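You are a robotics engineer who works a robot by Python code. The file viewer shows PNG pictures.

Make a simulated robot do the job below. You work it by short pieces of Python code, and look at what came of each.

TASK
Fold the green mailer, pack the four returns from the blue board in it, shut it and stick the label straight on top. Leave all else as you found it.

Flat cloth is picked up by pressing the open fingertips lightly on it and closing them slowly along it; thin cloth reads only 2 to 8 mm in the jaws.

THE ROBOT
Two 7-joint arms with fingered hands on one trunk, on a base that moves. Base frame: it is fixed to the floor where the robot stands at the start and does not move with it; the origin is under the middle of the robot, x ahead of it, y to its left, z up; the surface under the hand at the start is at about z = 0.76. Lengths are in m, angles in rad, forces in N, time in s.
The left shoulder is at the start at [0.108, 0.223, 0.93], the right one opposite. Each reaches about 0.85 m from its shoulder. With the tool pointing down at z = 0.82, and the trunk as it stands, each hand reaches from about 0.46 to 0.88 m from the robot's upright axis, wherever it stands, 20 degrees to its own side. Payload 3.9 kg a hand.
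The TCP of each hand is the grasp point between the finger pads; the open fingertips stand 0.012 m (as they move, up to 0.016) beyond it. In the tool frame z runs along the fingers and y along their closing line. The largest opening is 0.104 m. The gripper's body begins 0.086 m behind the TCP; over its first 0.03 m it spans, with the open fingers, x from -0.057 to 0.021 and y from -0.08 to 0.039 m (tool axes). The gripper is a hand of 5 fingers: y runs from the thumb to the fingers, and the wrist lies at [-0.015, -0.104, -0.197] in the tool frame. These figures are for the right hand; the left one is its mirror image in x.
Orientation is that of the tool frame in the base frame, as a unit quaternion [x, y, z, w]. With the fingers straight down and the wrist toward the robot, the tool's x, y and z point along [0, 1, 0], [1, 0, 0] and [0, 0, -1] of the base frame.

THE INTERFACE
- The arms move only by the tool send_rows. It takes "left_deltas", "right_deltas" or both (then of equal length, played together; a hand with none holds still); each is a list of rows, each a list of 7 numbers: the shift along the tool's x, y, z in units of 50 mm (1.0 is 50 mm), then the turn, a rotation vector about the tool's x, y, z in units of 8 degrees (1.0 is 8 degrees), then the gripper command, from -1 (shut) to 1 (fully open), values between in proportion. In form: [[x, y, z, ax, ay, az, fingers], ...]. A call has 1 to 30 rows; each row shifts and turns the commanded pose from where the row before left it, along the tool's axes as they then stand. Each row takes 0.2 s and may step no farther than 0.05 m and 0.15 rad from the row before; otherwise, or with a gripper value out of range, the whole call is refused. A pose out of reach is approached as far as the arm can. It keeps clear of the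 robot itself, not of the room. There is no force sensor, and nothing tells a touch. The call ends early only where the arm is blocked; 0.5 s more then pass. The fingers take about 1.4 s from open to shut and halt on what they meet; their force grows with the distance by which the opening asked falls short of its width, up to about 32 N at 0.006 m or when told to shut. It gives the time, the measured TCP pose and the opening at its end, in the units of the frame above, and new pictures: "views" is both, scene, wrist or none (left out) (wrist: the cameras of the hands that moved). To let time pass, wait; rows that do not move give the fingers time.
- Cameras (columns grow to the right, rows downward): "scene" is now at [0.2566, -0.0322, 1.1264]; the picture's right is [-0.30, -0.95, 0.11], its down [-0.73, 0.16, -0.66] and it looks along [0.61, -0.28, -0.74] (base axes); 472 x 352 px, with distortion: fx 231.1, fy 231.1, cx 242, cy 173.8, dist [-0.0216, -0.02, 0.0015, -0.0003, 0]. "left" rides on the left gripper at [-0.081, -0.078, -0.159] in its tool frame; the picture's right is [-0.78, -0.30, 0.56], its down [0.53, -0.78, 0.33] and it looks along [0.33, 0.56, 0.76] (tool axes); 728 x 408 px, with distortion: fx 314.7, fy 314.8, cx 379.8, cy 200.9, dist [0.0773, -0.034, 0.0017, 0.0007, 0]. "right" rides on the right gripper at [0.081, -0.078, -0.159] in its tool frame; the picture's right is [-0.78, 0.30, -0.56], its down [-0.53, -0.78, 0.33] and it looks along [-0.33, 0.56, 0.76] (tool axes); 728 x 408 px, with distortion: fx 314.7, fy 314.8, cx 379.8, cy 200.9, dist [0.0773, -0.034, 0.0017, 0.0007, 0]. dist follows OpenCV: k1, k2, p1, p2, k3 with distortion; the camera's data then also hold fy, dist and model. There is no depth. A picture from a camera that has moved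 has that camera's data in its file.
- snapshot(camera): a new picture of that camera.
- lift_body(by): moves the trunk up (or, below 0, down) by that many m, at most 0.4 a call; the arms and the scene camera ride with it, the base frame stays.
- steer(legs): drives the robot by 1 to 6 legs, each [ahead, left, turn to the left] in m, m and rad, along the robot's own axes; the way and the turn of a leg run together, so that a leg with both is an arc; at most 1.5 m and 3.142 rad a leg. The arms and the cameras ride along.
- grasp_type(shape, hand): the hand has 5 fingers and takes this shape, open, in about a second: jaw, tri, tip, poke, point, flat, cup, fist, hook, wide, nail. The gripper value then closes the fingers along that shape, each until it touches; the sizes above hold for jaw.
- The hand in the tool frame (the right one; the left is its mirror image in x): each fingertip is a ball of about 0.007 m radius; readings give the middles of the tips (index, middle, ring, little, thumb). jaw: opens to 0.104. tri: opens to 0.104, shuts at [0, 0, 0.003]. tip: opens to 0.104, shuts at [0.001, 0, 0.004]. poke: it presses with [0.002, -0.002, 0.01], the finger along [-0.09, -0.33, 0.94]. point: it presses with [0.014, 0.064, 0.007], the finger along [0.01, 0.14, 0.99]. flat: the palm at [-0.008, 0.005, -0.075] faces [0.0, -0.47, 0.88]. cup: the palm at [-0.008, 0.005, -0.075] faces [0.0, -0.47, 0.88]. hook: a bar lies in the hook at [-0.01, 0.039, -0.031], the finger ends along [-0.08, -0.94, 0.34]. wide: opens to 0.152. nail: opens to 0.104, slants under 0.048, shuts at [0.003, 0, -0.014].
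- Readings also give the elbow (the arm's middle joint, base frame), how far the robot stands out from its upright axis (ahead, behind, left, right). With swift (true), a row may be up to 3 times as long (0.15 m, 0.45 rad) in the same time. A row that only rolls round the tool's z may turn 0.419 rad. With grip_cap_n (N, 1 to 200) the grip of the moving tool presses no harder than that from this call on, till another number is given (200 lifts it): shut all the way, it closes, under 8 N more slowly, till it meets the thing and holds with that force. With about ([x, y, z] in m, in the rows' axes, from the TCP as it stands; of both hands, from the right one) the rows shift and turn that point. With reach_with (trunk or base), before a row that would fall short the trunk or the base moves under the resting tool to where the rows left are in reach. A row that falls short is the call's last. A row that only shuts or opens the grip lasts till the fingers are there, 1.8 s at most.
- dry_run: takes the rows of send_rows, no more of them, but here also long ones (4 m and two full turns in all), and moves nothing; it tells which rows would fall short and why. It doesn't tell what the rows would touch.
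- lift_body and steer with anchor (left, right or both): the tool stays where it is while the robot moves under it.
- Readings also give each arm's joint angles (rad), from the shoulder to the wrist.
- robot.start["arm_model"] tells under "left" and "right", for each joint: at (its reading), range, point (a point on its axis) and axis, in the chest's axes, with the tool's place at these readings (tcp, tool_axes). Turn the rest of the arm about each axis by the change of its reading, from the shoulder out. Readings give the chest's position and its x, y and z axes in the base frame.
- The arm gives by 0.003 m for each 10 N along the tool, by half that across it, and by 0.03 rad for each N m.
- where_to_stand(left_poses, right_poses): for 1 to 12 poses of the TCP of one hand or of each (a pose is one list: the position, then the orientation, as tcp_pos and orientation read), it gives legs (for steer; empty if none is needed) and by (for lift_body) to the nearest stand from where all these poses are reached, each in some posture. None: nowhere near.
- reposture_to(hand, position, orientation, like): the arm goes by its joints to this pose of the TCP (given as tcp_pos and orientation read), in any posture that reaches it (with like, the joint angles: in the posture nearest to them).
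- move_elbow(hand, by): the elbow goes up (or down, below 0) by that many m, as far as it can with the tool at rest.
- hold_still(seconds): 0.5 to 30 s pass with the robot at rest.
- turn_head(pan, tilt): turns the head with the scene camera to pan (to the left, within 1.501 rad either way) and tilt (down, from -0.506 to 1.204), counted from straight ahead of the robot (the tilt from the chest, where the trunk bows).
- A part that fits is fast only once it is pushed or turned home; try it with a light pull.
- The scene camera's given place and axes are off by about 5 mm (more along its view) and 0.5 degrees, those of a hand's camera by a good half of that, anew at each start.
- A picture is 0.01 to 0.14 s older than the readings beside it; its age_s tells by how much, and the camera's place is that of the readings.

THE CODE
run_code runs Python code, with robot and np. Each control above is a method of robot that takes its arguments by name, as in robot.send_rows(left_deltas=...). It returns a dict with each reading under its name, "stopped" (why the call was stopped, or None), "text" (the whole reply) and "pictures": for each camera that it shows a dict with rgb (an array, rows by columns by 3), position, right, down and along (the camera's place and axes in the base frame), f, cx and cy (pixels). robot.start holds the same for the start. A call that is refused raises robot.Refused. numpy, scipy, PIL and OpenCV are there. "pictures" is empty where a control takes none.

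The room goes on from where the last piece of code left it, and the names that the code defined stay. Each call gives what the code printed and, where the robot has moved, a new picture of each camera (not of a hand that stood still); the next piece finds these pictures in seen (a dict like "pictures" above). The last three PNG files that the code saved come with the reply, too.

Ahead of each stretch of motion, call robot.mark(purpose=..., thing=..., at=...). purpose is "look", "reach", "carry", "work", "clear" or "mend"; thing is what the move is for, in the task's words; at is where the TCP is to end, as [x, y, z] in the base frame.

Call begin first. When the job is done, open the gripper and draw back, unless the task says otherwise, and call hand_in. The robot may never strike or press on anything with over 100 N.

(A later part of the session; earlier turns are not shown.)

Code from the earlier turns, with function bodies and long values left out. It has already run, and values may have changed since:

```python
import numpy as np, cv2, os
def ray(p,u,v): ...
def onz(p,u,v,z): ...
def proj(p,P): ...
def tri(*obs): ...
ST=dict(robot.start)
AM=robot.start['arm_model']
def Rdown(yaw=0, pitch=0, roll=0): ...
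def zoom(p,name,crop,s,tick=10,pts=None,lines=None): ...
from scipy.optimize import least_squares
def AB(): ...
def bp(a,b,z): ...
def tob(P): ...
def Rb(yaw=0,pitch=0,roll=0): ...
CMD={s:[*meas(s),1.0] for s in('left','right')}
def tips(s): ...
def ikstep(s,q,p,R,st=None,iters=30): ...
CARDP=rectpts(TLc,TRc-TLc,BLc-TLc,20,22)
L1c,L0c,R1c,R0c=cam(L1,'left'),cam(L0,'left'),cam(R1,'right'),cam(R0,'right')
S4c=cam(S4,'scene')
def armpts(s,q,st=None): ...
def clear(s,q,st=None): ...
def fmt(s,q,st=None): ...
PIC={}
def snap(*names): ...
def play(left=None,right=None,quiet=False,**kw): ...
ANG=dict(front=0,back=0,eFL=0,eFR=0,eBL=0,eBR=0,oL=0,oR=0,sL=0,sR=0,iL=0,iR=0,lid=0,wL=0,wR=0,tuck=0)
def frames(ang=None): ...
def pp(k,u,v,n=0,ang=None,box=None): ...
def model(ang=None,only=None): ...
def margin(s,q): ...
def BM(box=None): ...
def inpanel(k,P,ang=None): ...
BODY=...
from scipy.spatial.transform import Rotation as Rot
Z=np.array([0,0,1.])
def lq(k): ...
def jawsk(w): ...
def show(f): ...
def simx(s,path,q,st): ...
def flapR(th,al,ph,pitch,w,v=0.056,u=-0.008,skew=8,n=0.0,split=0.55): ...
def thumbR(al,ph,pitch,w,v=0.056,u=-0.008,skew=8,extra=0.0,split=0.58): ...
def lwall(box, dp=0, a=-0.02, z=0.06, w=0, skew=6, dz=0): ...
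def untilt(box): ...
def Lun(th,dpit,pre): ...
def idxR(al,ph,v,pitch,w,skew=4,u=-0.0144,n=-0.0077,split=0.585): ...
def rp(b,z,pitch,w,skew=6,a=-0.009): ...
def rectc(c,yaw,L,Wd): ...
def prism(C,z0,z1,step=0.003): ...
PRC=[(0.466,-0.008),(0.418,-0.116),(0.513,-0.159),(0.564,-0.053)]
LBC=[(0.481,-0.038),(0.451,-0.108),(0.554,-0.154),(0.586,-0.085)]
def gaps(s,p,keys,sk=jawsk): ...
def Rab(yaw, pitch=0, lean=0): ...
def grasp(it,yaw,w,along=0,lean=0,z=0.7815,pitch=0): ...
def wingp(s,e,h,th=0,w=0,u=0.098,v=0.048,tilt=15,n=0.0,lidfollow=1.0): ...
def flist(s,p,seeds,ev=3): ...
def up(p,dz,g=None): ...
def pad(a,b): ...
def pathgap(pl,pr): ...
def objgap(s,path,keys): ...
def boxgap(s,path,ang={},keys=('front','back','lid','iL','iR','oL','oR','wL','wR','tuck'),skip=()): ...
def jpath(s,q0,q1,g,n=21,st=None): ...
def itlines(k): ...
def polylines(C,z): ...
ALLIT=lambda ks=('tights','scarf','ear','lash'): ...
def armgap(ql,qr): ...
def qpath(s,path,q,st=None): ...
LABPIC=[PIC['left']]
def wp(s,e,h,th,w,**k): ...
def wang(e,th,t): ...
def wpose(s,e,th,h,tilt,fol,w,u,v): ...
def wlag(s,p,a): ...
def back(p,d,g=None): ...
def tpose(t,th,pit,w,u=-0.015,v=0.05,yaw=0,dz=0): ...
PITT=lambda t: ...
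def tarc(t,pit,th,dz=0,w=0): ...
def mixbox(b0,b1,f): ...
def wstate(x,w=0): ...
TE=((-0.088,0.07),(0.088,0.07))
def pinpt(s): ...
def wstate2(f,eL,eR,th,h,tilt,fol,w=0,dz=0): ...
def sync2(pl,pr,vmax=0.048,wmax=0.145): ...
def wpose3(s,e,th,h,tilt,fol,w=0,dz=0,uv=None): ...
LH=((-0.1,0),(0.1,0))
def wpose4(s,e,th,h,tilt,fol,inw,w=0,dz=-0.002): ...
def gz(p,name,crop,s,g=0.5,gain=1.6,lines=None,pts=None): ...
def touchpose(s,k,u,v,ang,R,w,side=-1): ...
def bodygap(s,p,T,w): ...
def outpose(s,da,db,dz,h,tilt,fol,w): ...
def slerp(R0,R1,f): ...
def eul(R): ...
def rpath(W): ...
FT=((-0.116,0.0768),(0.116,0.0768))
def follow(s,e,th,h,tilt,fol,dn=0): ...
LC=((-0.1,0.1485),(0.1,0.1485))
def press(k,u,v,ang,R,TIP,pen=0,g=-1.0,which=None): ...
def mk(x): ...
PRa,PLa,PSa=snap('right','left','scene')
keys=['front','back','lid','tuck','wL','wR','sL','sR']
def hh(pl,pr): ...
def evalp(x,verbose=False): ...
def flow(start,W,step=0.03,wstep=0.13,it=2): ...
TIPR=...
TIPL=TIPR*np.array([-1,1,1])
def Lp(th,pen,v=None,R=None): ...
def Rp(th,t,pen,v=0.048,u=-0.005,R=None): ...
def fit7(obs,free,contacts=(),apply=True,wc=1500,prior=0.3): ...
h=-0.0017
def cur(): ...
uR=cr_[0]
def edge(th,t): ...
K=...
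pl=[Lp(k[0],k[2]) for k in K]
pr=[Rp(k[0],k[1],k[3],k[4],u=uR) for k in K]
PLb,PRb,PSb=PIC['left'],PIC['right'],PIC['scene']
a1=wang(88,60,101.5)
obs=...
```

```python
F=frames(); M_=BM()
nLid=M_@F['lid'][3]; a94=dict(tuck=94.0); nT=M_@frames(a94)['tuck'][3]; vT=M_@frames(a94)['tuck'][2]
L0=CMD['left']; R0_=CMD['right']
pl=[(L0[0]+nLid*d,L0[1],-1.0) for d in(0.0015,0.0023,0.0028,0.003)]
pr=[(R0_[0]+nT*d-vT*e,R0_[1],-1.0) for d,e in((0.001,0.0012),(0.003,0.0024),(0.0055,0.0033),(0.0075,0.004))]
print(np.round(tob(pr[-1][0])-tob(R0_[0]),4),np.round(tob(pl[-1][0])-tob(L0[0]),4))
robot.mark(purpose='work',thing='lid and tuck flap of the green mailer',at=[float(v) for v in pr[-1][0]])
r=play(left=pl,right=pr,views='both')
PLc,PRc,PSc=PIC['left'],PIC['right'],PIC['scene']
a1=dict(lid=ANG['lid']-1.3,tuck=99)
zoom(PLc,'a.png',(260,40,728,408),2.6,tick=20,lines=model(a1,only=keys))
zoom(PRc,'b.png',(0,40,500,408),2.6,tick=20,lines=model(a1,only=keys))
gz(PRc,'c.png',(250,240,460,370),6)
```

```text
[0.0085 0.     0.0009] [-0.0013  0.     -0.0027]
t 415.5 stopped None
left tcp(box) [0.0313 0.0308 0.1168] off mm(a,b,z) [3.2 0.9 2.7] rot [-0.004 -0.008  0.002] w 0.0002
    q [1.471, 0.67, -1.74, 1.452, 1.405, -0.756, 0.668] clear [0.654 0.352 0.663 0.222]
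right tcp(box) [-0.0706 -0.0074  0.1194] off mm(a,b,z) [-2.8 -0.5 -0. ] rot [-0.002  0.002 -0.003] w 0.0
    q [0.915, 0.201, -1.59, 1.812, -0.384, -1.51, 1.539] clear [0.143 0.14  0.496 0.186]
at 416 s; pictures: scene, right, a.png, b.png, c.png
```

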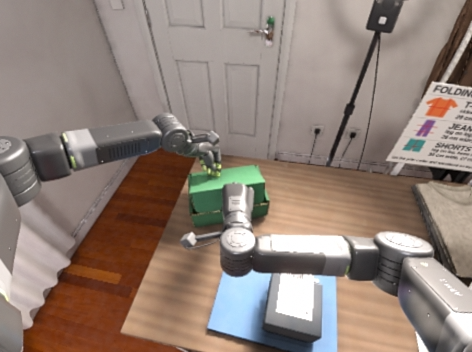

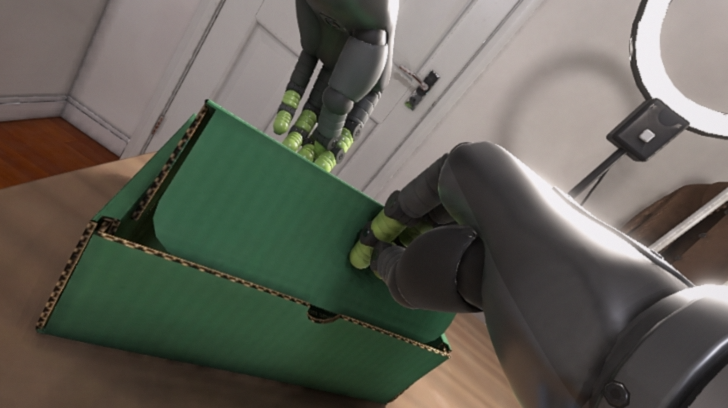

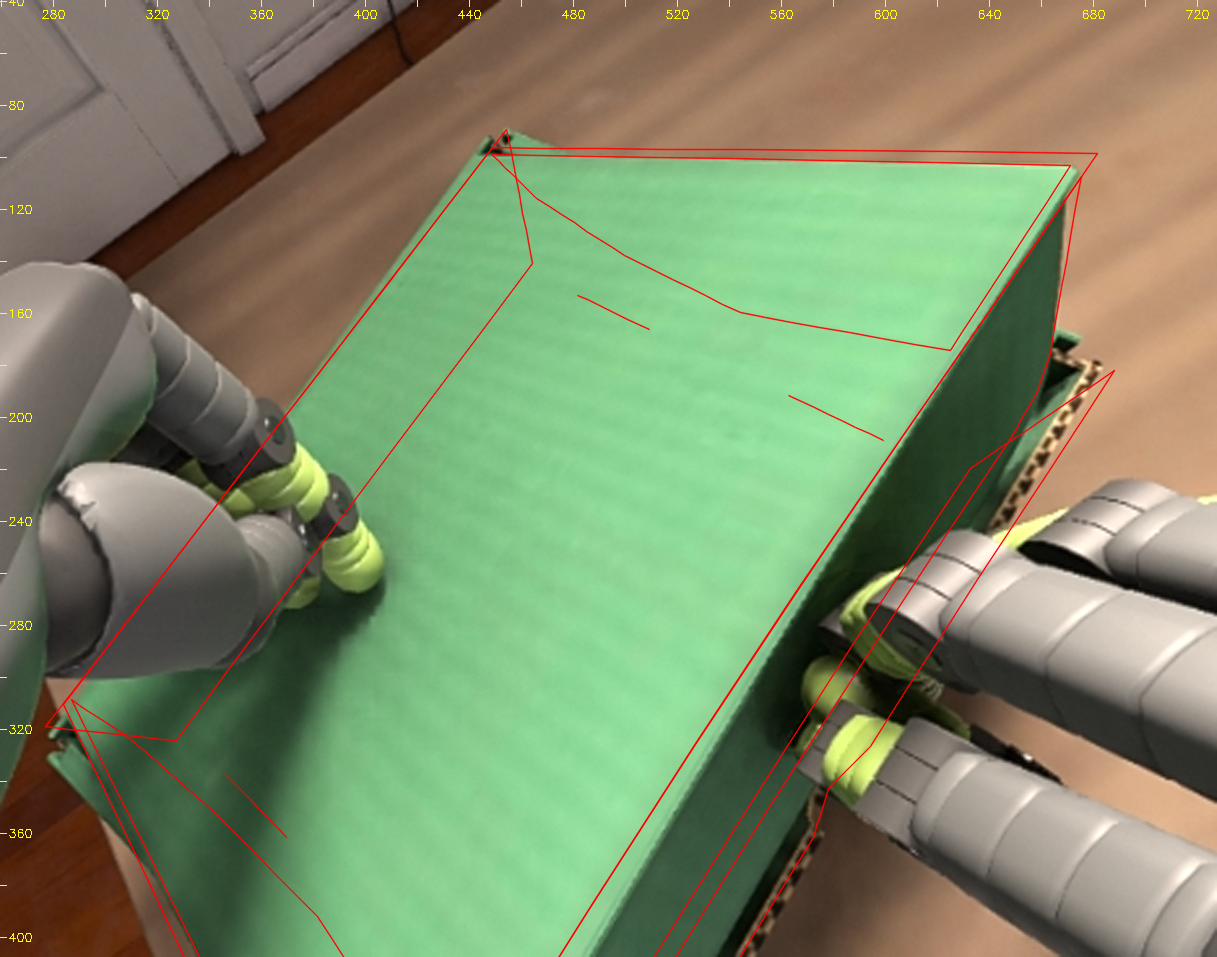

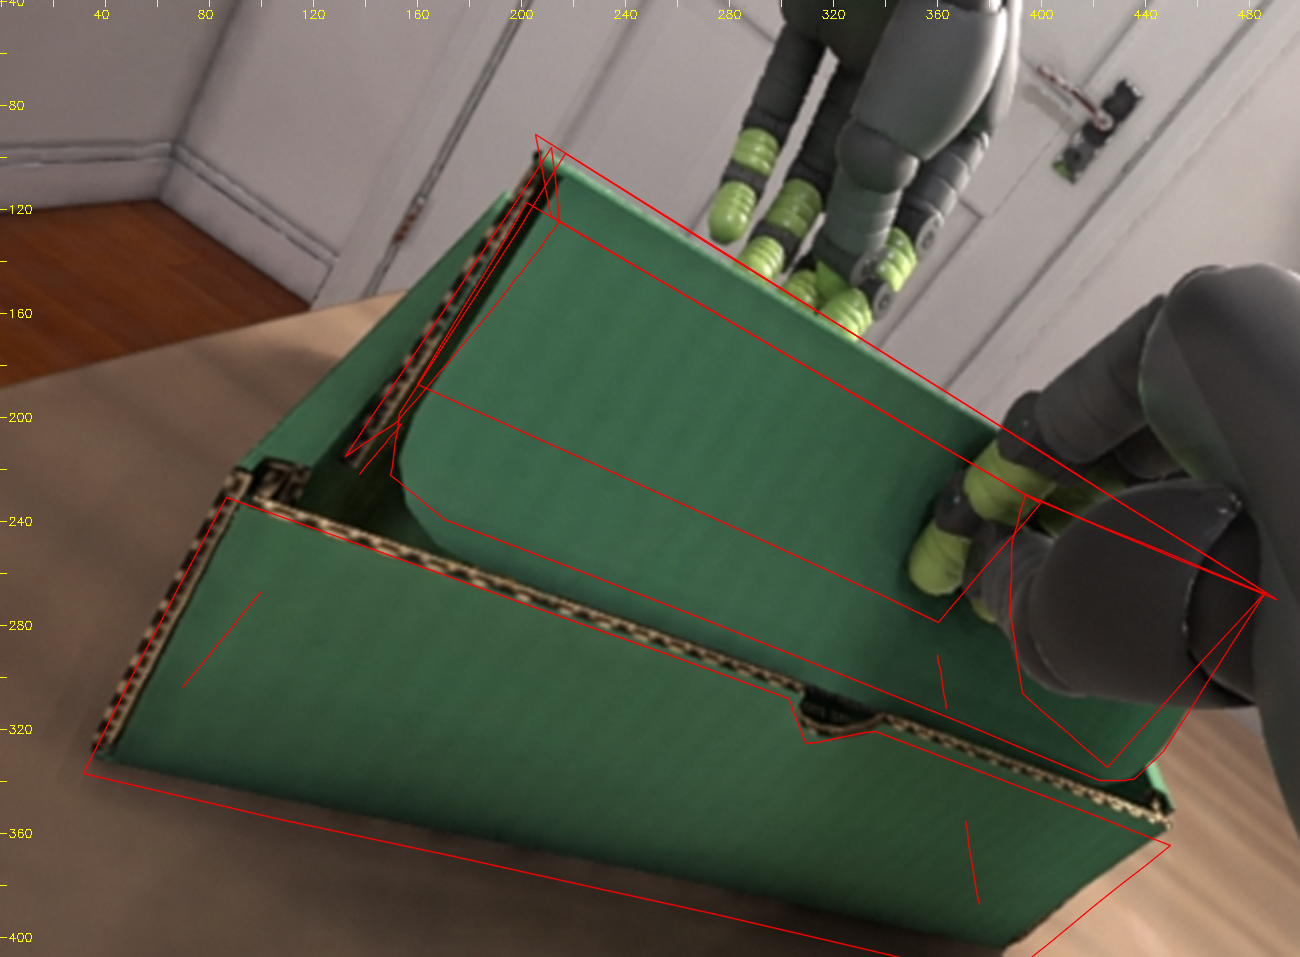

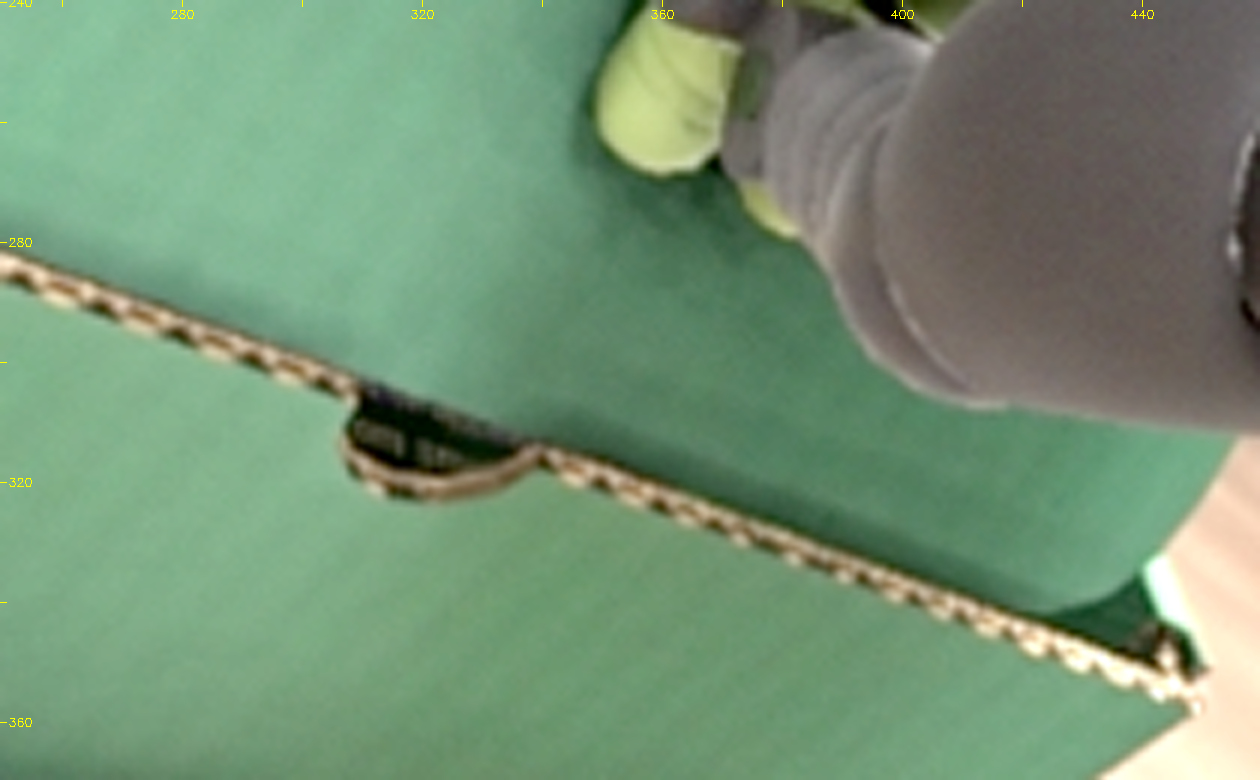

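```python
ANG.update(lid=68,tuck=99,back=88)
def px(x,y,c,s=2.6): return (c[0]+x/s,c[1]+y/s)
cR=(0,40);cL=(260,40)
obs=[(PRc,'front',0.116,0.0768,0,*px(250,503,cR)),(PRc,'front',0.116,0,0,*px(105,757,cR)),(PRc,'front',-0.116,0.0768,0,*px(1168,823,cR)),(PRc,'front',*FT,0,*px(600,620,cR),'l'),(PRc,'front',0,0.066,0,321,321.5),(PRc,'lid',0.1083,0.1485,h,*px(541,151,cR)),
(PRc,'tuck',*TE,h,325,309.5,'l'),(PRc,'lid',*LC,h,*px(700,243,cR),'l'),(PRc,'lid',*LC,h,*px(990,425,cR),'l'),(PRc,'tuck',(0.103,0),(0.103,0.055),h,*px(470,318,cR),'l'),
(PLc,'lid',-0.1083,0,h,*px(482,153,cL)),(PLc,'lid',-0.1083,0.1485,h,*px(1075,167,cL)),(PLc,'lid',*LC,h,*px(780,635,cL),'l'),(PLc,'tuck',(-0.103,0),(-0.103,0.055),h,*px(1057,290,cL),'l'),(PLc,'front',-0.116,0.0768,0,*px(1096,362,cL)),(PLc,'front',*FT,0,*px(785,893,cL),'l'),(PLc,'tuck',*TE,h,*px(752,908,cL),'l'),(PLc,'lid',0.1083,0,h,*px(72,715,cL))]
fit7(obs,('lid','tuck','front','back')); A,B=AB()
print(inpanel('tuck',tips('right'))); print(inpanel('lid',tips('left'))); print(cur())
print('edge',np.round(tob(pp('tuck',0,0.07,-0.0017)),4),'front inner top',np.round(tob(pp('front',0.05,0.0768,0.0017)),4)); print(np.round(tob(tips('right')),4))
def about_hinge(P,deg):
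    O=pp('lid',0,0); return O+Rot.from_rotvec(-np.radians(deg)*B).apply(P-O)
def carry(s,deg,TIP,base=None):
    p,R,g=base or CMD[s]; return (about_hinge(p+R@TIP[0],deg)-R@TIP[0],R,g)
for d in(0,4,6,8,10):
    y=carry('right',d,TIPR); print(d,np.round(tob(y[0]),4),boxgap('right',[y],{},('front',)),boxgap('right',[y],{},('front',),skip=('ttip',)),simx('right',[y],np.array(ST['right_joint angles']),None)[1][:40])
```

```text
box [0.8466 0.0188 0.761 ] yaw 0.30 moved [ 6.3 -0.1  0. ] {'lid': 62.9, 'tuck': 96.0, 'front': 85.4, 'back': 91.3} theta 64.1 res [-4.4  1.8  1.2  1.7 -0.3  2.7  3.  -8.2  1.8 -3.1  0.7 -0.4  3.5  1.4  0.7 -1.5 -3.5  3.3 -7.3 -2.1  4.3 -1.7 -4.2 -5.8 -2.1 -4.9 -0.4]
[[ 0.0001  0.0322 -0.0077]
 [-0.0171  0.0318 -0.008 ]
 [-0.0325  0.0331 -0.0146]
 [-0.0459  0.0248 -0.0252]
 [-0.0075  0.0223 -0.0081]]
[[ 0.0258  0.0666 -0.0082]
 [ 0.0388  0.0526 -0.0073]
 [ 0.052   0.0429 -0.0107]
 [ 0.0649  0.0373 -0.0219]
 [ 0.026   0.0518 -0.0174]]
(array([ 0.0215,  0.0624, -0.0037]), array([ 0.0002,  0.0288, -0.0009]))
edge [-0.0823  0.      0.0801] front inner top [-0.0828  0.05    0.0787]
[[-0.0751  0.0001  0.1177]
 [-0.0753 -0.0171  0.1181]
 [-0.0819 -0.0325  0.1191]
 [-0.0891 -0.0459  0.1306]
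 [-0.0721 -0.0075  0.1272]]
0 [-0.0743 -0.0049  0.1194] (0.027, 'ttip', 0) (0.036, 't', 0) card 0.142 prn 0.139 tab 0.185 err 0.000
4 [-0.0766 -0.0049  0.1093] (0.017, 'ttip', 0) (0.026, 'mtip', 0) card 0.141 prn 0.131 tab 0.175 err 0.000
6 [-0.0775 -0.0049  0.1042] (0.012, 'ttip', 0) (0.021, 'mtip', 0) card 0.141 prn 0.126 tab 0.170 err 0.000
8 [-0.0782 -0.0049  0.099 ] (0.007, 'ttip', 0) (0.017, 'mtip', 0) card 0.141 prn 0.122 tab 0.164 err 0.000
10 [-0.0787 -0.0049  0.0938] (0.003, 'ttip', 0) (0.012, 'mtip', 0) card 0.141 prn 0.117 tab 0.159 err 0.000
at 416 s; pictures: none, as the robot has not moved
```

```python
pl=[carry('left',d,TIPL) for d in(1.5,3.5,6,8)]
pr=[carry('right',d,TIPR) for d in(1.3,3.2,5.6,7.6)]
pr=[(p+A*e,R,g) for (p,R,g),e in zip(pr,(0.0007,0.001,0.0,-0.002))]
robot.mark(purpose='work',thing='lid and tuck flap of the green mailer',at=[float(v) for v in pr[-1][0]])
r=play(left=pl,right=pr,views='both'); snap('left')
PLc,PRc,PSc=PIC['left'],PIC['right'],PIC['scene']
a1=dict(lid=ANG['lid']+8,tuck=97)
zoom(PLc,'a.png',(260,40,728,408),2.6,tick=20,lines=model(a1,only=keys))
zoom(PRc,'b.png',(0,40,500,408),2.6,tick=20,lines=model(a1,only=keys))
zoom(PSc,'c.png',(200,220,360,352),7,tick=10)
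```

```text
t 417.0 stopped None
left tcp(box) [0.0223 0.0285 0.1091] off mm(a,b,z) [ 3.5 -0.8  2.9] rot [ 0.002 -0.007 -0.   ] w 0.0002
    q [1.459, 0.674, -1.745, 1.464, 1.381, -0.744, 0.686] clear [0.653 0.347 0.663 0.214]
right tcp(box) [-0.0812 -0.0035  0.101 ] off mm(a,b,z) [-1.2  1.3  1. ] rot [-0.001  0.004 -0.005] w 0.0
    q [0.881, 0.199, -1.607, 1.782, -0.428, -1.491, 1.566] clear [0.142 0.124 0.503 0.168]
at 417 s; pictures: scene, right, left, a.png, b.png, c.png
```

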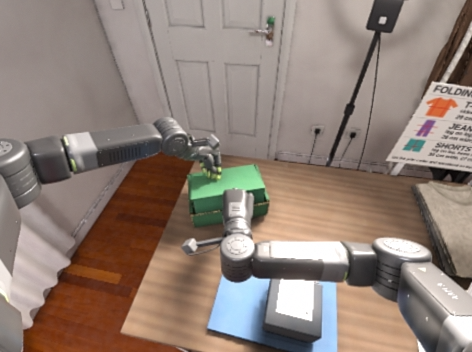

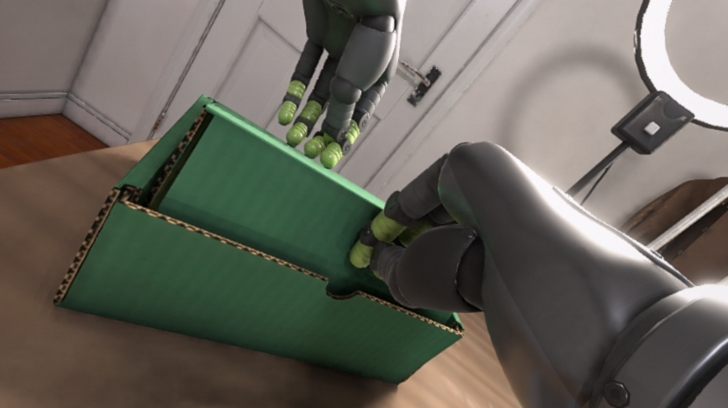

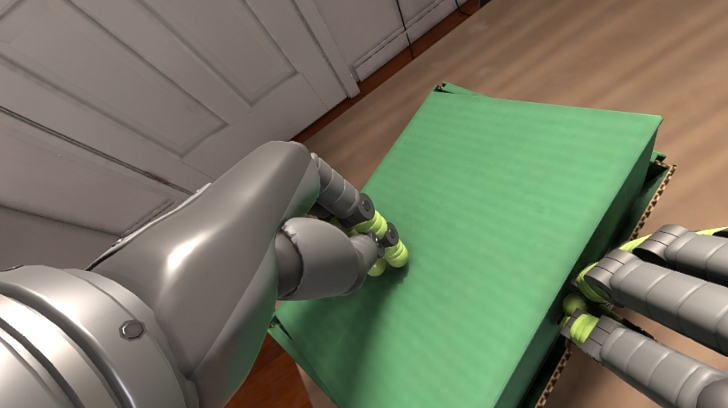

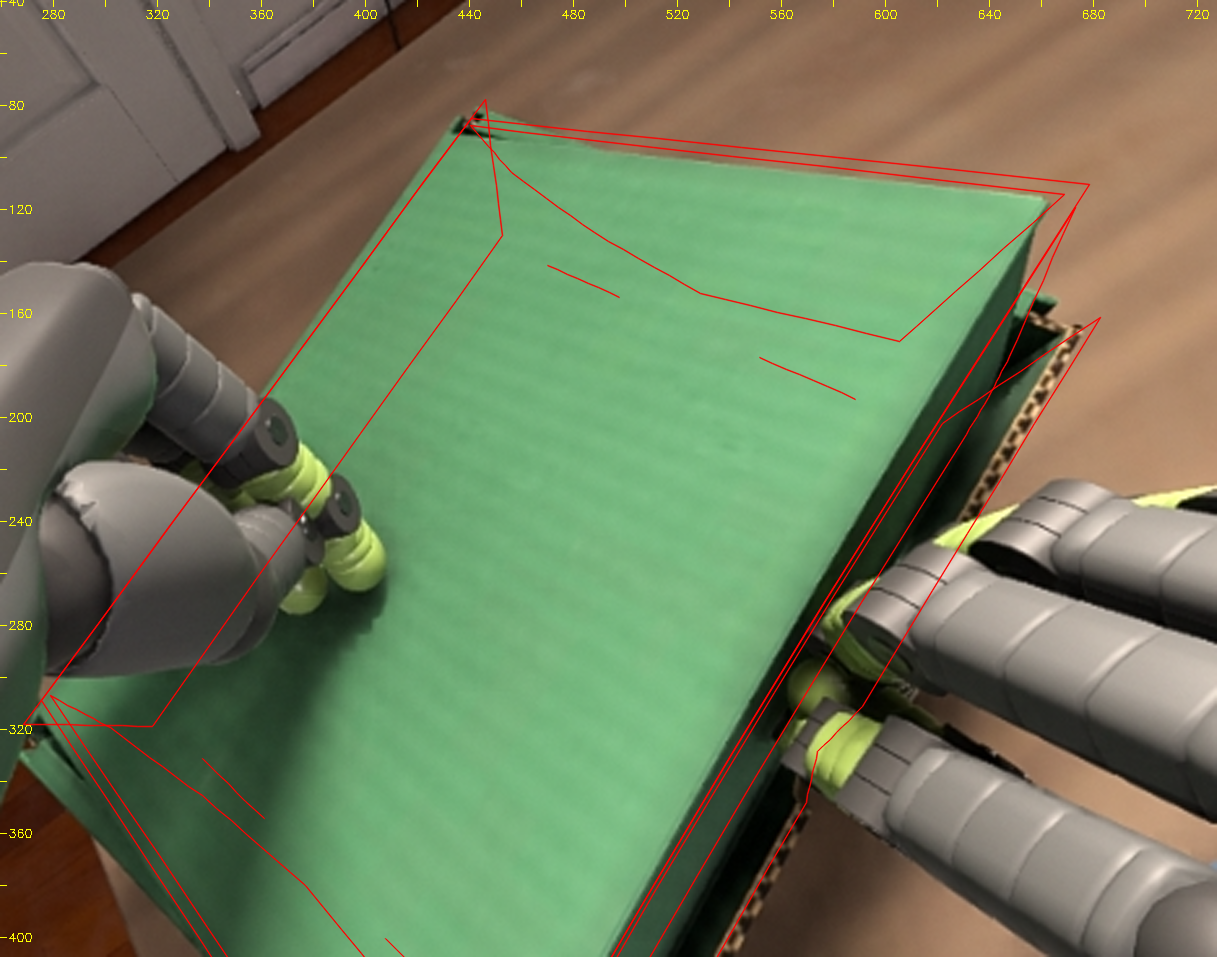

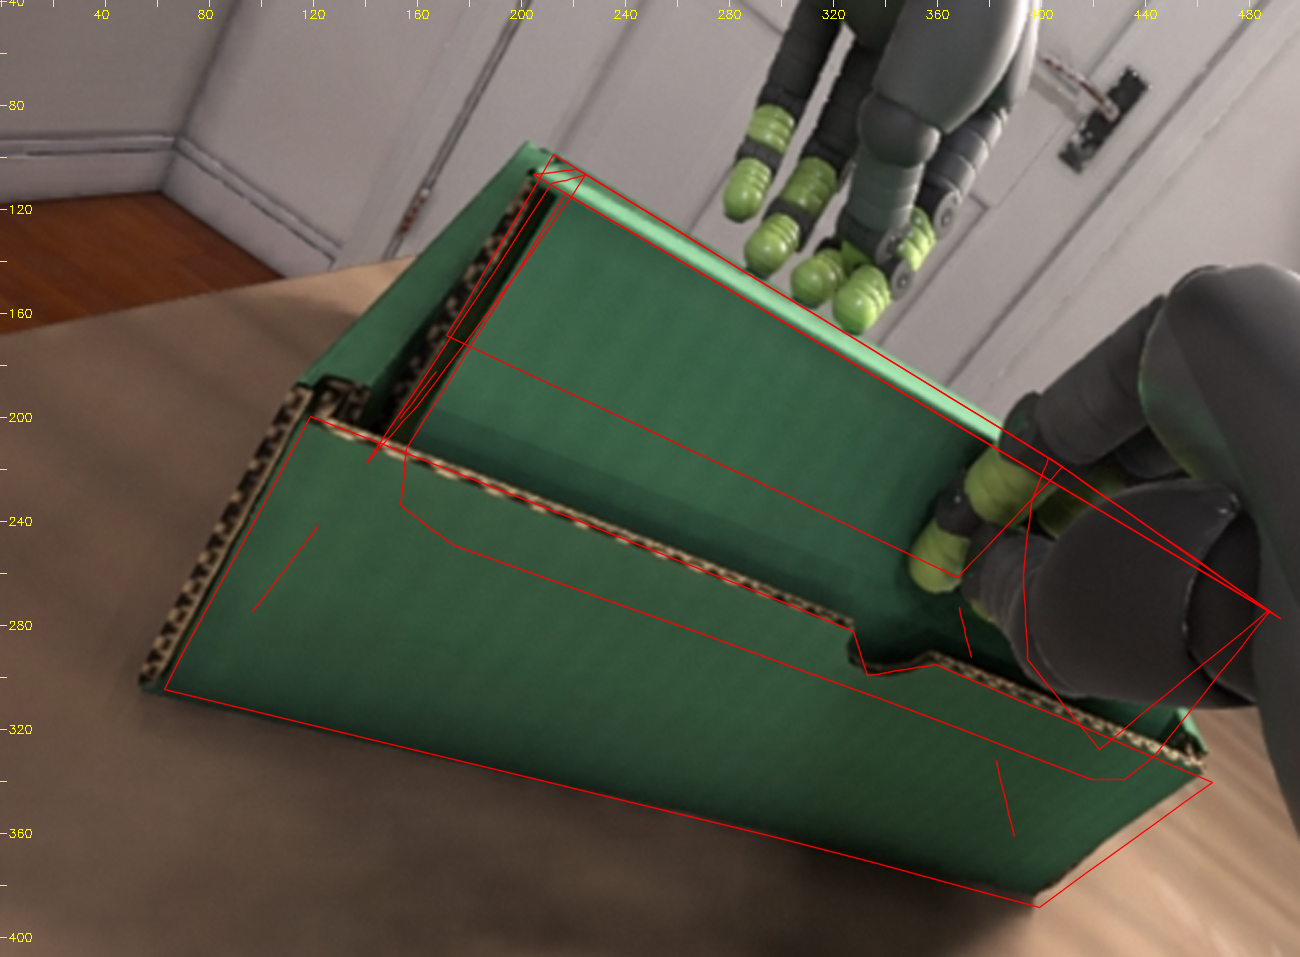

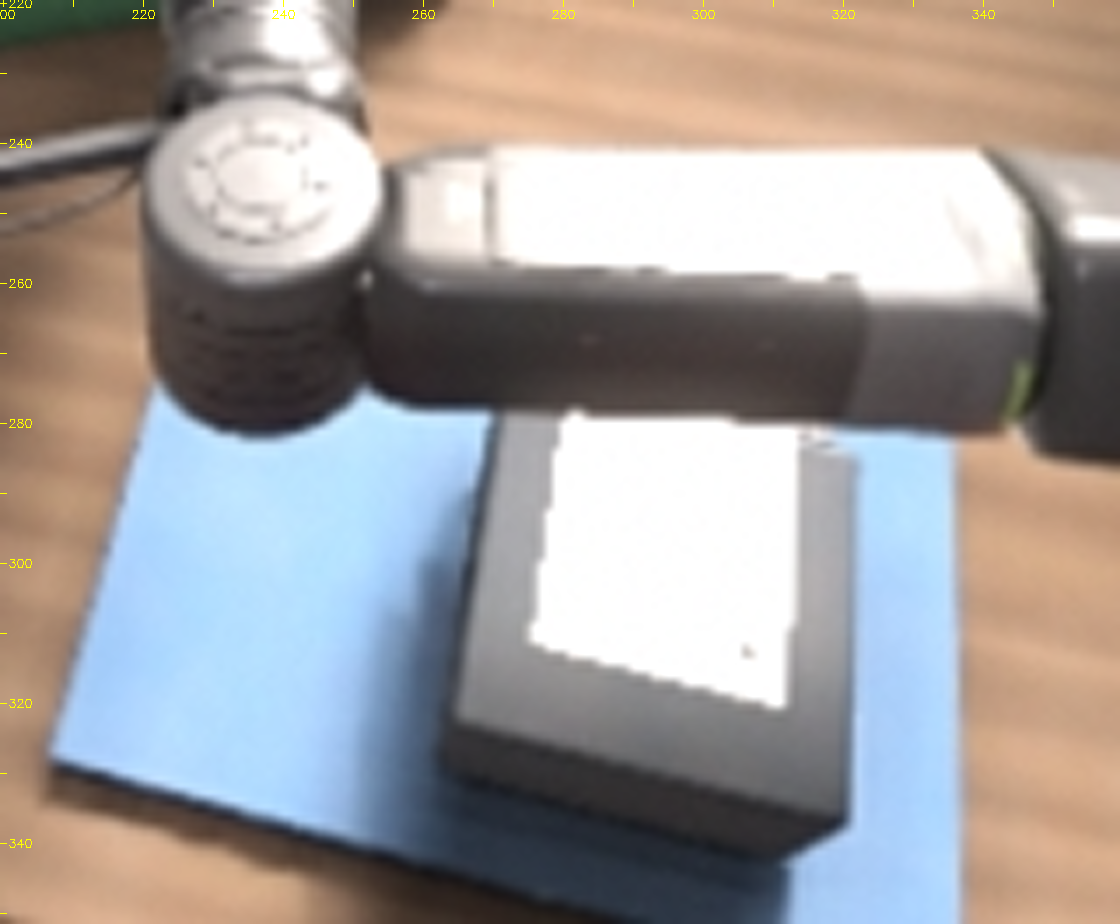

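```python
print(type(LABPIC), len(LABPIC))
it=list(LABPIC.items()) if isinstance(LABPIC,dict) else list(enumerate(LABPIC))
print(np.round(LBC,4),np.round(PRC,4))
for n,(k,p) in enumerate(it[:3]):
    uv=proj(p,np.array(LBC)); print(k,np.round(p['position'],3),np.round(uv))
    x0,y0=np.maximum(0,uv.min(0)-70).astype(int); x1,y1=np.minimum(p['rgb'].shape[1::-1],uv.max(0)+70).astype(int)
    zoom(p,'abc'[n]+'.png',(x0,y0,x1,y1),min(1200/(x1-x0),900/(y1-y0)),tick=10,pts=np.vstack([LBC,PRC]))
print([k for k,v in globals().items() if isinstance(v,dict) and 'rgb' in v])
```

```text
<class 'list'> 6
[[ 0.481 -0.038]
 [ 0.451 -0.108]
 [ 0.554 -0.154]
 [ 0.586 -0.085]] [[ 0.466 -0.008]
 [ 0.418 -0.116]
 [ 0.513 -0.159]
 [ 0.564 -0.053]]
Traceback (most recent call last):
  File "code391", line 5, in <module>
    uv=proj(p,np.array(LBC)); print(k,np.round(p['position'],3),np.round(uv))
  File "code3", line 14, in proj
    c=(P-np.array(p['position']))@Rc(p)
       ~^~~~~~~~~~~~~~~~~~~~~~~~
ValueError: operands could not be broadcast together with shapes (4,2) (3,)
at 417 s; pictures: none, as the robot has not moved
```

```python
LB3=np.c_[np.array(LBC),np.full(4,0.845)]; PR3=np.c_[np.array(PRC),np.full(4,0.843)]
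def showlab(ps):
    for n,p in enumerate(ps):
        uv=proj(p,LB3); print(np.round(p['position'],3),np.round(uv).tolist())
        x0,y0=np.maximum(0,uv.min(0)-60).astype(int); x1,y1=np.minimum(p['rgb'].shape[1::-1],uv.max(0)+60).astype(int)
        if x1-x0<20 or y1-y0<20: continue
        zoom(p,'abc'[n]+'.png',(x0,y0,x1,y1),min(1200/(x1-x0),900/(y1-y0)),tick=10,pts=np.vstack([LB3,PR3]))
for p in LABPIC: print(np.round(p['position'],3),np.round(proj(p,LB3)).tolist())
showlab([LABPIC[0],LABPIC[2],LABPIC[5]])
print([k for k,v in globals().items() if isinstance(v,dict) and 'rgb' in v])
```

```text
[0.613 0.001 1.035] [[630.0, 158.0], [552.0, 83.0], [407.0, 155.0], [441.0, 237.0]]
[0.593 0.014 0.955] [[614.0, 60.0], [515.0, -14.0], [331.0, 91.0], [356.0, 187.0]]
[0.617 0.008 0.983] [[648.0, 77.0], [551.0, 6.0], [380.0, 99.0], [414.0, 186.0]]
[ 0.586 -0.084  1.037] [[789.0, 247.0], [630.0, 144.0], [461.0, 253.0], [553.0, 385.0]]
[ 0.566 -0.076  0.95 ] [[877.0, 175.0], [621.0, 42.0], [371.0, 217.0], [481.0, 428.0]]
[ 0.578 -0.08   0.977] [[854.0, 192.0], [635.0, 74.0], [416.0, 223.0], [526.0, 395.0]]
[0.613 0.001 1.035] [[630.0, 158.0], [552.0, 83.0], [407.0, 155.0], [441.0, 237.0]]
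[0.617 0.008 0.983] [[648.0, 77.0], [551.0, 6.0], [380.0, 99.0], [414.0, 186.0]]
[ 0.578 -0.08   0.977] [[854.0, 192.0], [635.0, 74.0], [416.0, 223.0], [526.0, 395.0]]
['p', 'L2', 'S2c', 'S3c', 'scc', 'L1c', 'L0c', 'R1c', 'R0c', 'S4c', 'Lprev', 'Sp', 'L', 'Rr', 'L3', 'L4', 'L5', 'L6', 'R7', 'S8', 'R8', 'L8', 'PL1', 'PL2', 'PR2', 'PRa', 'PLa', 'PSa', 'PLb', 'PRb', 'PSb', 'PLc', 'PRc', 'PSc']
at 417 s; pictures: a.png, b.png, c.png
```

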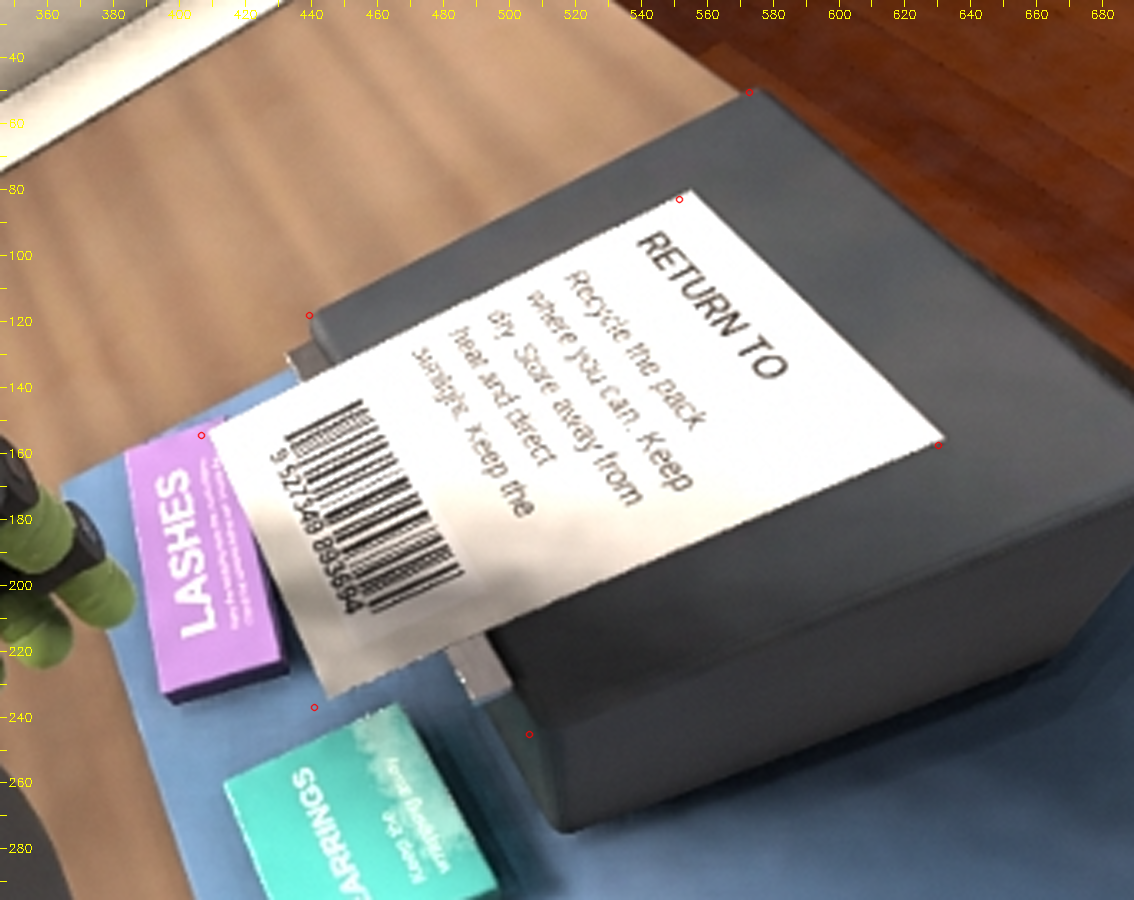

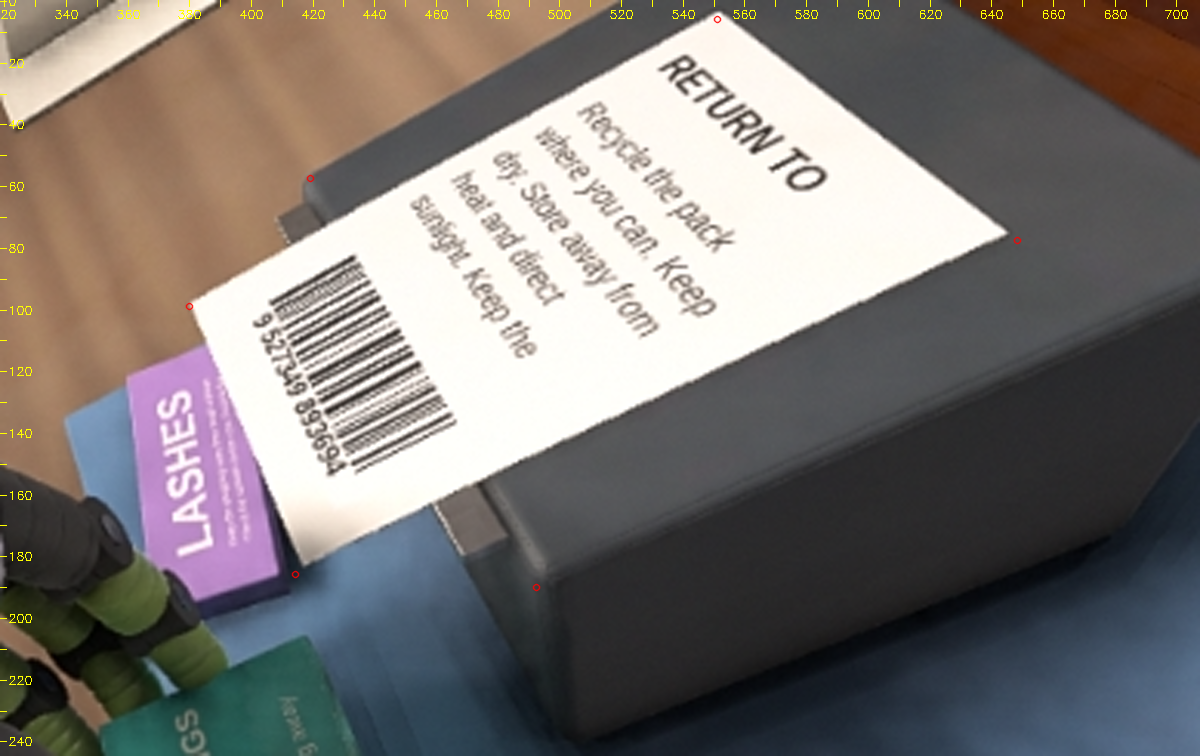

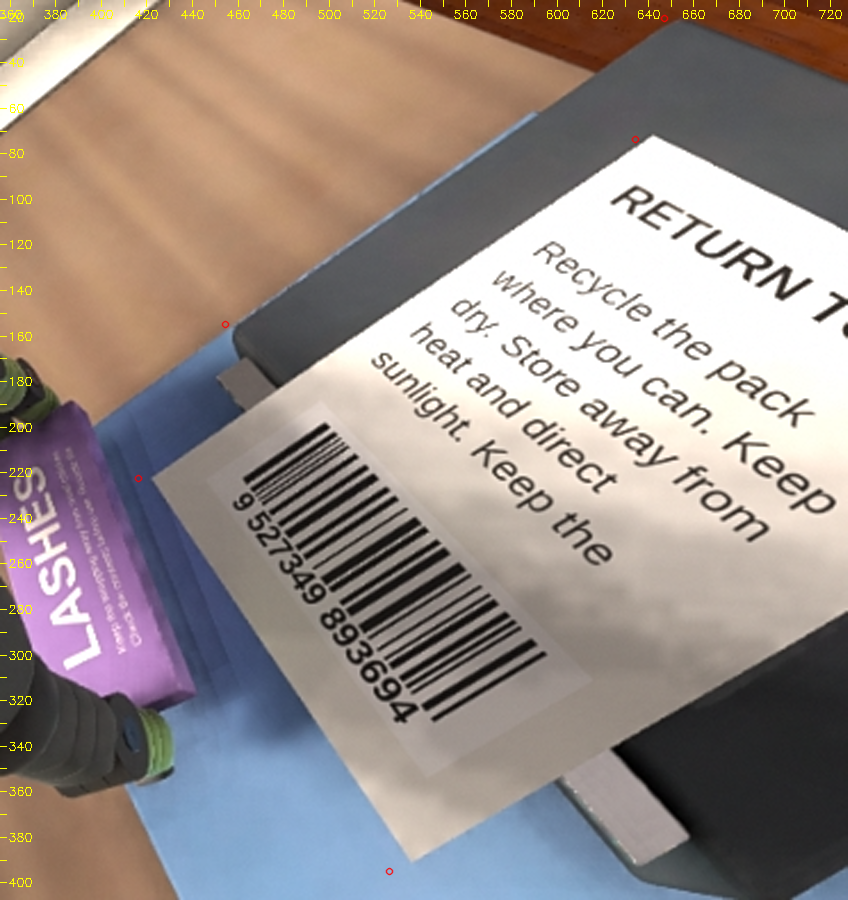

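```python
P0,P2,P5=LABPIC[0],LABPIC[2],LABPIC[5]
def cropof(p):
    uv=proj(p,LB3); x0,y0=np.maximum(0,uv.min(0)-60).astype(int); x1,y1=np.minimum(p['rgb'].shape[1::-1],uv.max(0)+60).astype(int); return x0,y0,min(1200/(x1-x0),900/(y1-y0))
def zp(p,x,y):
    x0,y0,s=cropof(p); return (x0+(x+.5)/s-.5,y0+(y+.5)/s-.5)
LO=[(P0,0,945,437),(P0,1,691,190),(P0,2,210,427),(P0,3,329,697),(P2,0,1009,234),(P2,1,720,7),(P2,2,190,301),(P2,3,304,567),(P5,1,653,135),(P5,2,153,479),(P5,3,413,861)]
def labc(x):
    e1=np.array([np.cos(x[3]),np.sin(x[3]),0]); e2=np.array([-e1[1],e1[0],0]); c=np.array(x[:3])
    return np.array([c+sa*x[4]/2*e1+sb*x[5]/2*e2 for sa,sb in((-1,1),(-1,-1),(1,-1),(1,1))])
s=least_squares(lambda x:np.concatenate([proj(p,labc(x)[[i]])[0]-zp(p,u,v) for p,i,u,v in LO]),[0.518,-0.096,0.845,-0.42,0.115,0.077])
XL=s.x; print(np.round(XL,4),np.degrees(XL[3]),np.round(s.fun,1)); print(np.round(labc(XL),4))
E1=np.array([np.cos(XL[3]),np.sin(XL[3]),0]); E2=np.array([-E1[1],E1[0],0]); LFAR=XL[:3]+E1*XL[4]/2
tol=lambda P:np.round(np.stack([(P-LFAR)@E1,(P-LFAR)@E2,(P-LFAR)@Z],-1),4)
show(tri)
def tri2(os):
    Am=np.zeros((3,3));b=np.zeros(3)
    for p,u,v in os:
        o,w=ray(p,u,v); w=w/np.linalg.norm(w); Mx=np.eye(3)-np.outer(w,w); Am+=Mx;b+=Mx@o
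    return np.linalg.solve(Am,b)
for nm,os in dict(barL_out=[(P0,478,702),(P2,469,556),(P5,641,864)],barL_in=[(P0,512,686),(P2,507,537),(P5,690,838)],barR_out=[(P0,287,357),(P2,276,219),(P5,217,378)],barR_in=[(P0,310,343),(P2,303,204),(P5,245,358)]).items():
    print(nm,tol(tri2([(p,*zp(p,x,y)) for p,x,y in os])))
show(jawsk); print(BODY)
```

```text
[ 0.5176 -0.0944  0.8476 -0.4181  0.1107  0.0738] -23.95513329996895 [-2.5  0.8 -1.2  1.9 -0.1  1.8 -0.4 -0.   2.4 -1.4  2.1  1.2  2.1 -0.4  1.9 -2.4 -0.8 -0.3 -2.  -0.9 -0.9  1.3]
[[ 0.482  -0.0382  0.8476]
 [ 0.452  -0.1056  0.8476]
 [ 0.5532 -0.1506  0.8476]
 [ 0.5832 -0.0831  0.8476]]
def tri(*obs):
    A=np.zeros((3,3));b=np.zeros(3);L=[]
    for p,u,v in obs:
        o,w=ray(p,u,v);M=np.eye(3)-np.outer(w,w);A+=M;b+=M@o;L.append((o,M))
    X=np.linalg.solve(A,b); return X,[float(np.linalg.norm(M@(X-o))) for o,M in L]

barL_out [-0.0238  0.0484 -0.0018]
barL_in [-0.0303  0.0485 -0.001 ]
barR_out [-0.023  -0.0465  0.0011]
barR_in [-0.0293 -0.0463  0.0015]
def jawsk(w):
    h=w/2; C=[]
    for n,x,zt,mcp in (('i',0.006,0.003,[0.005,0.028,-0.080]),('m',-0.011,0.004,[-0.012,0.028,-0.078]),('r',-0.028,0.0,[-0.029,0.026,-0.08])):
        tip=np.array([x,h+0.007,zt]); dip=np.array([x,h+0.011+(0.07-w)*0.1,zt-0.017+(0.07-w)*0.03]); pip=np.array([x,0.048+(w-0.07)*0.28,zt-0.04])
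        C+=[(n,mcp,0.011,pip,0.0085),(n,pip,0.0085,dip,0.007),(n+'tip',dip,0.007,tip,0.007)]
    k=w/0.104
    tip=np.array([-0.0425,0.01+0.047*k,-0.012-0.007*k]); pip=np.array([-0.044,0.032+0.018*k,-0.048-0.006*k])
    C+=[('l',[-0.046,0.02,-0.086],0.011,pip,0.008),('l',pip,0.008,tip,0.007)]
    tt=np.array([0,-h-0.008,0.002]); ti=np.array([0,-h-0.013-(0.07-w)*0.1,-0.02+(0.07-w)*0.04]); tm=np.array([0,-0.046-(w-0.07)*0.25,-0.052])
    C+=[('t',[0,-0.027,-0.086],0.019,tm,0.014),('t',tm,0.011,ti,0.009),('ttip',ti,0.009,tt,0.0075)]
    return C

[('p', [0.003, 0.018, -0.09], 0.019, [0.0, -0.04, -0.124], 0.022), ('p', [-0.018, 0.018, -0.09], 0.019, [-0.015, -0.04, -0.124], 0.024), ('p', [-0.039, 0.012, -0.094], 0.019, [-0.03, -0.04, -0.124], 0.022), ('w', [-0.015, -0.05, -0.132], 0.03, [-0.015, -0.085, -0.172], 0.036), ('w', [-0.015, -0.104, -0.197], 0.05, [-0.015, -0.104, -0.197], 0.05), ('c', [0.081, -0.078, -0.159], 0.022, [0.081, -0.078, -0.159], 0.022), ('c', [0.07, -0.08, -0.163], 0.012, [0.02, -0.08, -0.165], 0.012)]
at 417 s; pictures: none, as the robot has not moved
```

```python
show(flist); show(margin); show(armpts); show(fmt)
print(ST['stands out'],ST['robot x, y, heading'],ST['chest position'],ST['trunk travel left (down, up)'])
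qL=np.array(ST['left_joint angles']); qR=np.array(ST['right_joint angles'])
def allsol(s,p,R,n=25,st=None,seed=0):
    rg=np.array(AM[s]['range']); rs=np.random.default_rng(seed); out=[]
    for i in range(n):
        q,e=ikstep(s,rg[:,0]+(rg[:,1]-rg[:,0])*rs.random(7),p,R,st,iters=70)
        if e<1e-3: out.append(q)
    return out
for tau in(30,40):
  for s in('left','right'):
    for nm,p,R in[('pick',LFAR-E1*0.013,Rdown(-24,tau-90,0)),('place0',bp(0.04,-0.02,0.105),Rb(0,tau-90,0)),('place180',bp(-0.04,-0.02,0.105),Rb(180,tau-90,0))]:
        S=allsol(s,p,R); S.sort(key=lambda q:-min(margin(s,q),0.4)-min(clear(s,q)[0],0.15)*3-min(clear(s,q)[1],0.12)*3)
        print(tau,s,nm,len(S),[(np.round(q,2).tolist(),round(margin(s,q),2),np.round(clear(s,q),2).tolist()) for q in S[:2]])
```

```text
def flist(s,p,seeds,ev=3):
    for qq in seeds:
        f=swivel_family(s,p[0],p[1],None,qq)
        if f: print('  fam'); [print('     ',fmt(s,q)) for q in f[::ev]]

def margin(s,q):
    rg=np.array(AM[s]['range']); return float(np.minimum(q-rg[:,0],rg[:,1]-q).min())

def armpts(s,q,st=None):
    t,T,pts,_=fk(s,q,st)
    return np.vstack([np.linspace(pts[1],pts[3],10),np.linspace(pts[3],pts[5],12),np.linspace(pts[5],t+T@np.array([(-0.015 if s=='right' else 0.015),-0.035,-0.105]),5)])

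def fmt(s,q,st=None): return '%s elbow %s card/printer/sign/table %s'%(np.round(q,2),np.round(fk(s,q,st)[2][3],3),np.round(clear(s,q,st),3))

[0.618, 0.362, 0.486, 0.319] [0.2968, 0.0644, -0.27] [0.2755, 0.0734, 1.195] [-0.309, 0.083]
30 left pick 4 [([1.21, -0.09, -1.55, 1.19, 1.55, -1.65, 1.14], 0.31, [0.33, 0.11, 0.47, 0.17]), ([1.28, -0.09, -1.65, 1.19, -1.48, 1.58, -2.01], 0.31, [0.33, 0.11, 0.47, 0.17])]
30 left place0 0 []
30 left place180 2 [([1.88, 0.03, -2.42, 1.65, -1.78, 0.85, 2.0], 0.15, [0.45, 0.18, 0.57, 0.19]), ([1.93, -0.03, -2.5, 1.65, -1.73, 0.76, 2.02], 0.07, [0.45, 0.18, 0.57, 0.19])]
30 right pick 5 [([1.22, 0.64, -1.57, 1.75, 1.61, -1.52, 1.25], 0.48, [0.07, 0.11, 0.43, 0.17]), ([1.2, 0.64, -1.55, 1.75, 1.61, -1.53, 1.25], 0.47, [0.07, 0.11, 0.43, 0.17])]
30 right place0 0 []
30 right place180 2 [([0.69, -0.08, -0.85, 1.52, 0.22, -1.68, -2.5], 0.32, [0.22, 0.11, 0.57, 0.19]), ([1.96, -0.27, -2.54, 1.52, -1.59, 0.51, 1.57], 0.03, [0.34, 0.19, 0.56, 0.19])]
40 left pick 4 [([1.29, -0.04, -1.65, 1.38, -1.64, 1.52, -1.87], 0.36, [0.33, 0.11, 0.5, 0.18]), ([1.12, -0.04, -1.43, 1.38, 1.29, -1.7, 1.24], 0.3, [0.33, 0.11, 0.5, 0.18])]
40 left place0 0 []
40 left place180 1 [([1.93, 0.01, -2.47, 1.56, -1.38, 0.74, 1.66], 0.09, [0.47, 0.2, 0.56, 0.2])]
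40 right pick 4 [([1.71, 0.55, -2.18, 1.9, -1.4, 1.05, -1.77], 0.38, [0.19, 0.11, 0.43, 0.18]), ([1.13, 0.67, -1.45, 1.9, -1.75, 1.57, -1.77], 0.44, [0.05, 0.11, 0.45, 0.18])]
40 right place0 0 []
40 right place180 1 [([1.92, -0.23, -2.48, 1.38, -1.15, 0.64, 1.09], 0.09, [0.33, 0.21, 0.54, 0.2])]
at 417 s; pictures: none, as the robot has not moved
```

```python
cc=CARDP.mean(0); print(cc,CARDP.min(0),CARDP.max(0))
cand=[]
def visit(nm,v,d=0):
    if isinstance(v,dict) and 'rgb' in v and 'position' in v:
        try:
            z=(cc-np.array(v['position']))@np.array(v['along']); uv=proj(v,cc[None])[0]; H,W_=v['rgb'].shape[:2]
            if z>0.05 and 0<uv[0]<W_ and 0<uv[1]<H: cand.append((nm,v)); print(nm,np.round(v['position'],2),round(z,2),np.round(uv),v['rgb'].shape)
        except Exception as e: pass
    elif d<2 and isinstance(v,dict) and len(v)<50:
        for k,w in v.items(): visit(nm+'/'+str(k),w,d+1)
    elif d<2 and isinstance(v,(list,tuple)) and len(v)<50:
        for k,w in enumerate(v): visit(nm+'/'+str(k),w,d+1)
for k,v in list(globals().items()):
    if k not in('cand','__builtins__'): visit(k,v)
visit('start',robot.start)
import os; print([f for f in os.listdir('.') if f.endswith('png')])
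```

```text
[ 0.3328 -0.4825  0.8935] [ 0.2182 -0.6252  0.765 ] [ 0.4475 -0.3398  1.022 ]
ST/pictures/right [ 0.25 -0.3   1.14] 0.29 [415. 325.] (408, 728, 3)
S2c [ 0.21 -0.    1.09] 0.23 [470. 102.] (352, 472, 3)
S3c [ 0.08 -0.01  1.35] 0.53 [430. 124.] (352, 472, 3)
R1c [ 0.26 -0.31  1.34] 0.44 [319. 333.] (408, 728, 3)
R0c [ 0.26 -0.3   1.14] 0.29 [412. 328.] (408, 728, 3)
S4c [ 0.36 -0.04  1.37] 0.49 [425. 234.] (352, 472, 3)
L3 [ 0.95 -0.07  0.92] 0.71 [359. 304.] (408, 728, 3)
L4 [0.95 0.14 0.91] 0.85 [303. 190.] (408, 728, 3)
L5 [0.93 0.28 0.91] 0.92 [276. 166.] (408, 728, 3)
R7 [0.62 0.01 0.95] 0.2 [304. 137.] (408, 728, 3)
start/pictures/right [ 0.25 -0.3   1.14] 0.29 [415. 325.] (408, 728, 3)
['l1.png', 'r.png', 'l2.png', 'a.png', 'c.png', 's.png', 'l.png', 'scene_now.png', 'b.png']
at 417 s; pictures: none, as the robot has not moved
```

```python
zoom(R0c,'a.png',(200,130,640,408),2.8,tick=20)
zoom(R1c,'b.png',(170,180,470,408),4,tick=20)
zoom(S4c,'c.png',(330,130,472,352),4.5,tick=20)
```

```text
at 417 s; pictures: a.png, b.png, c.png
```

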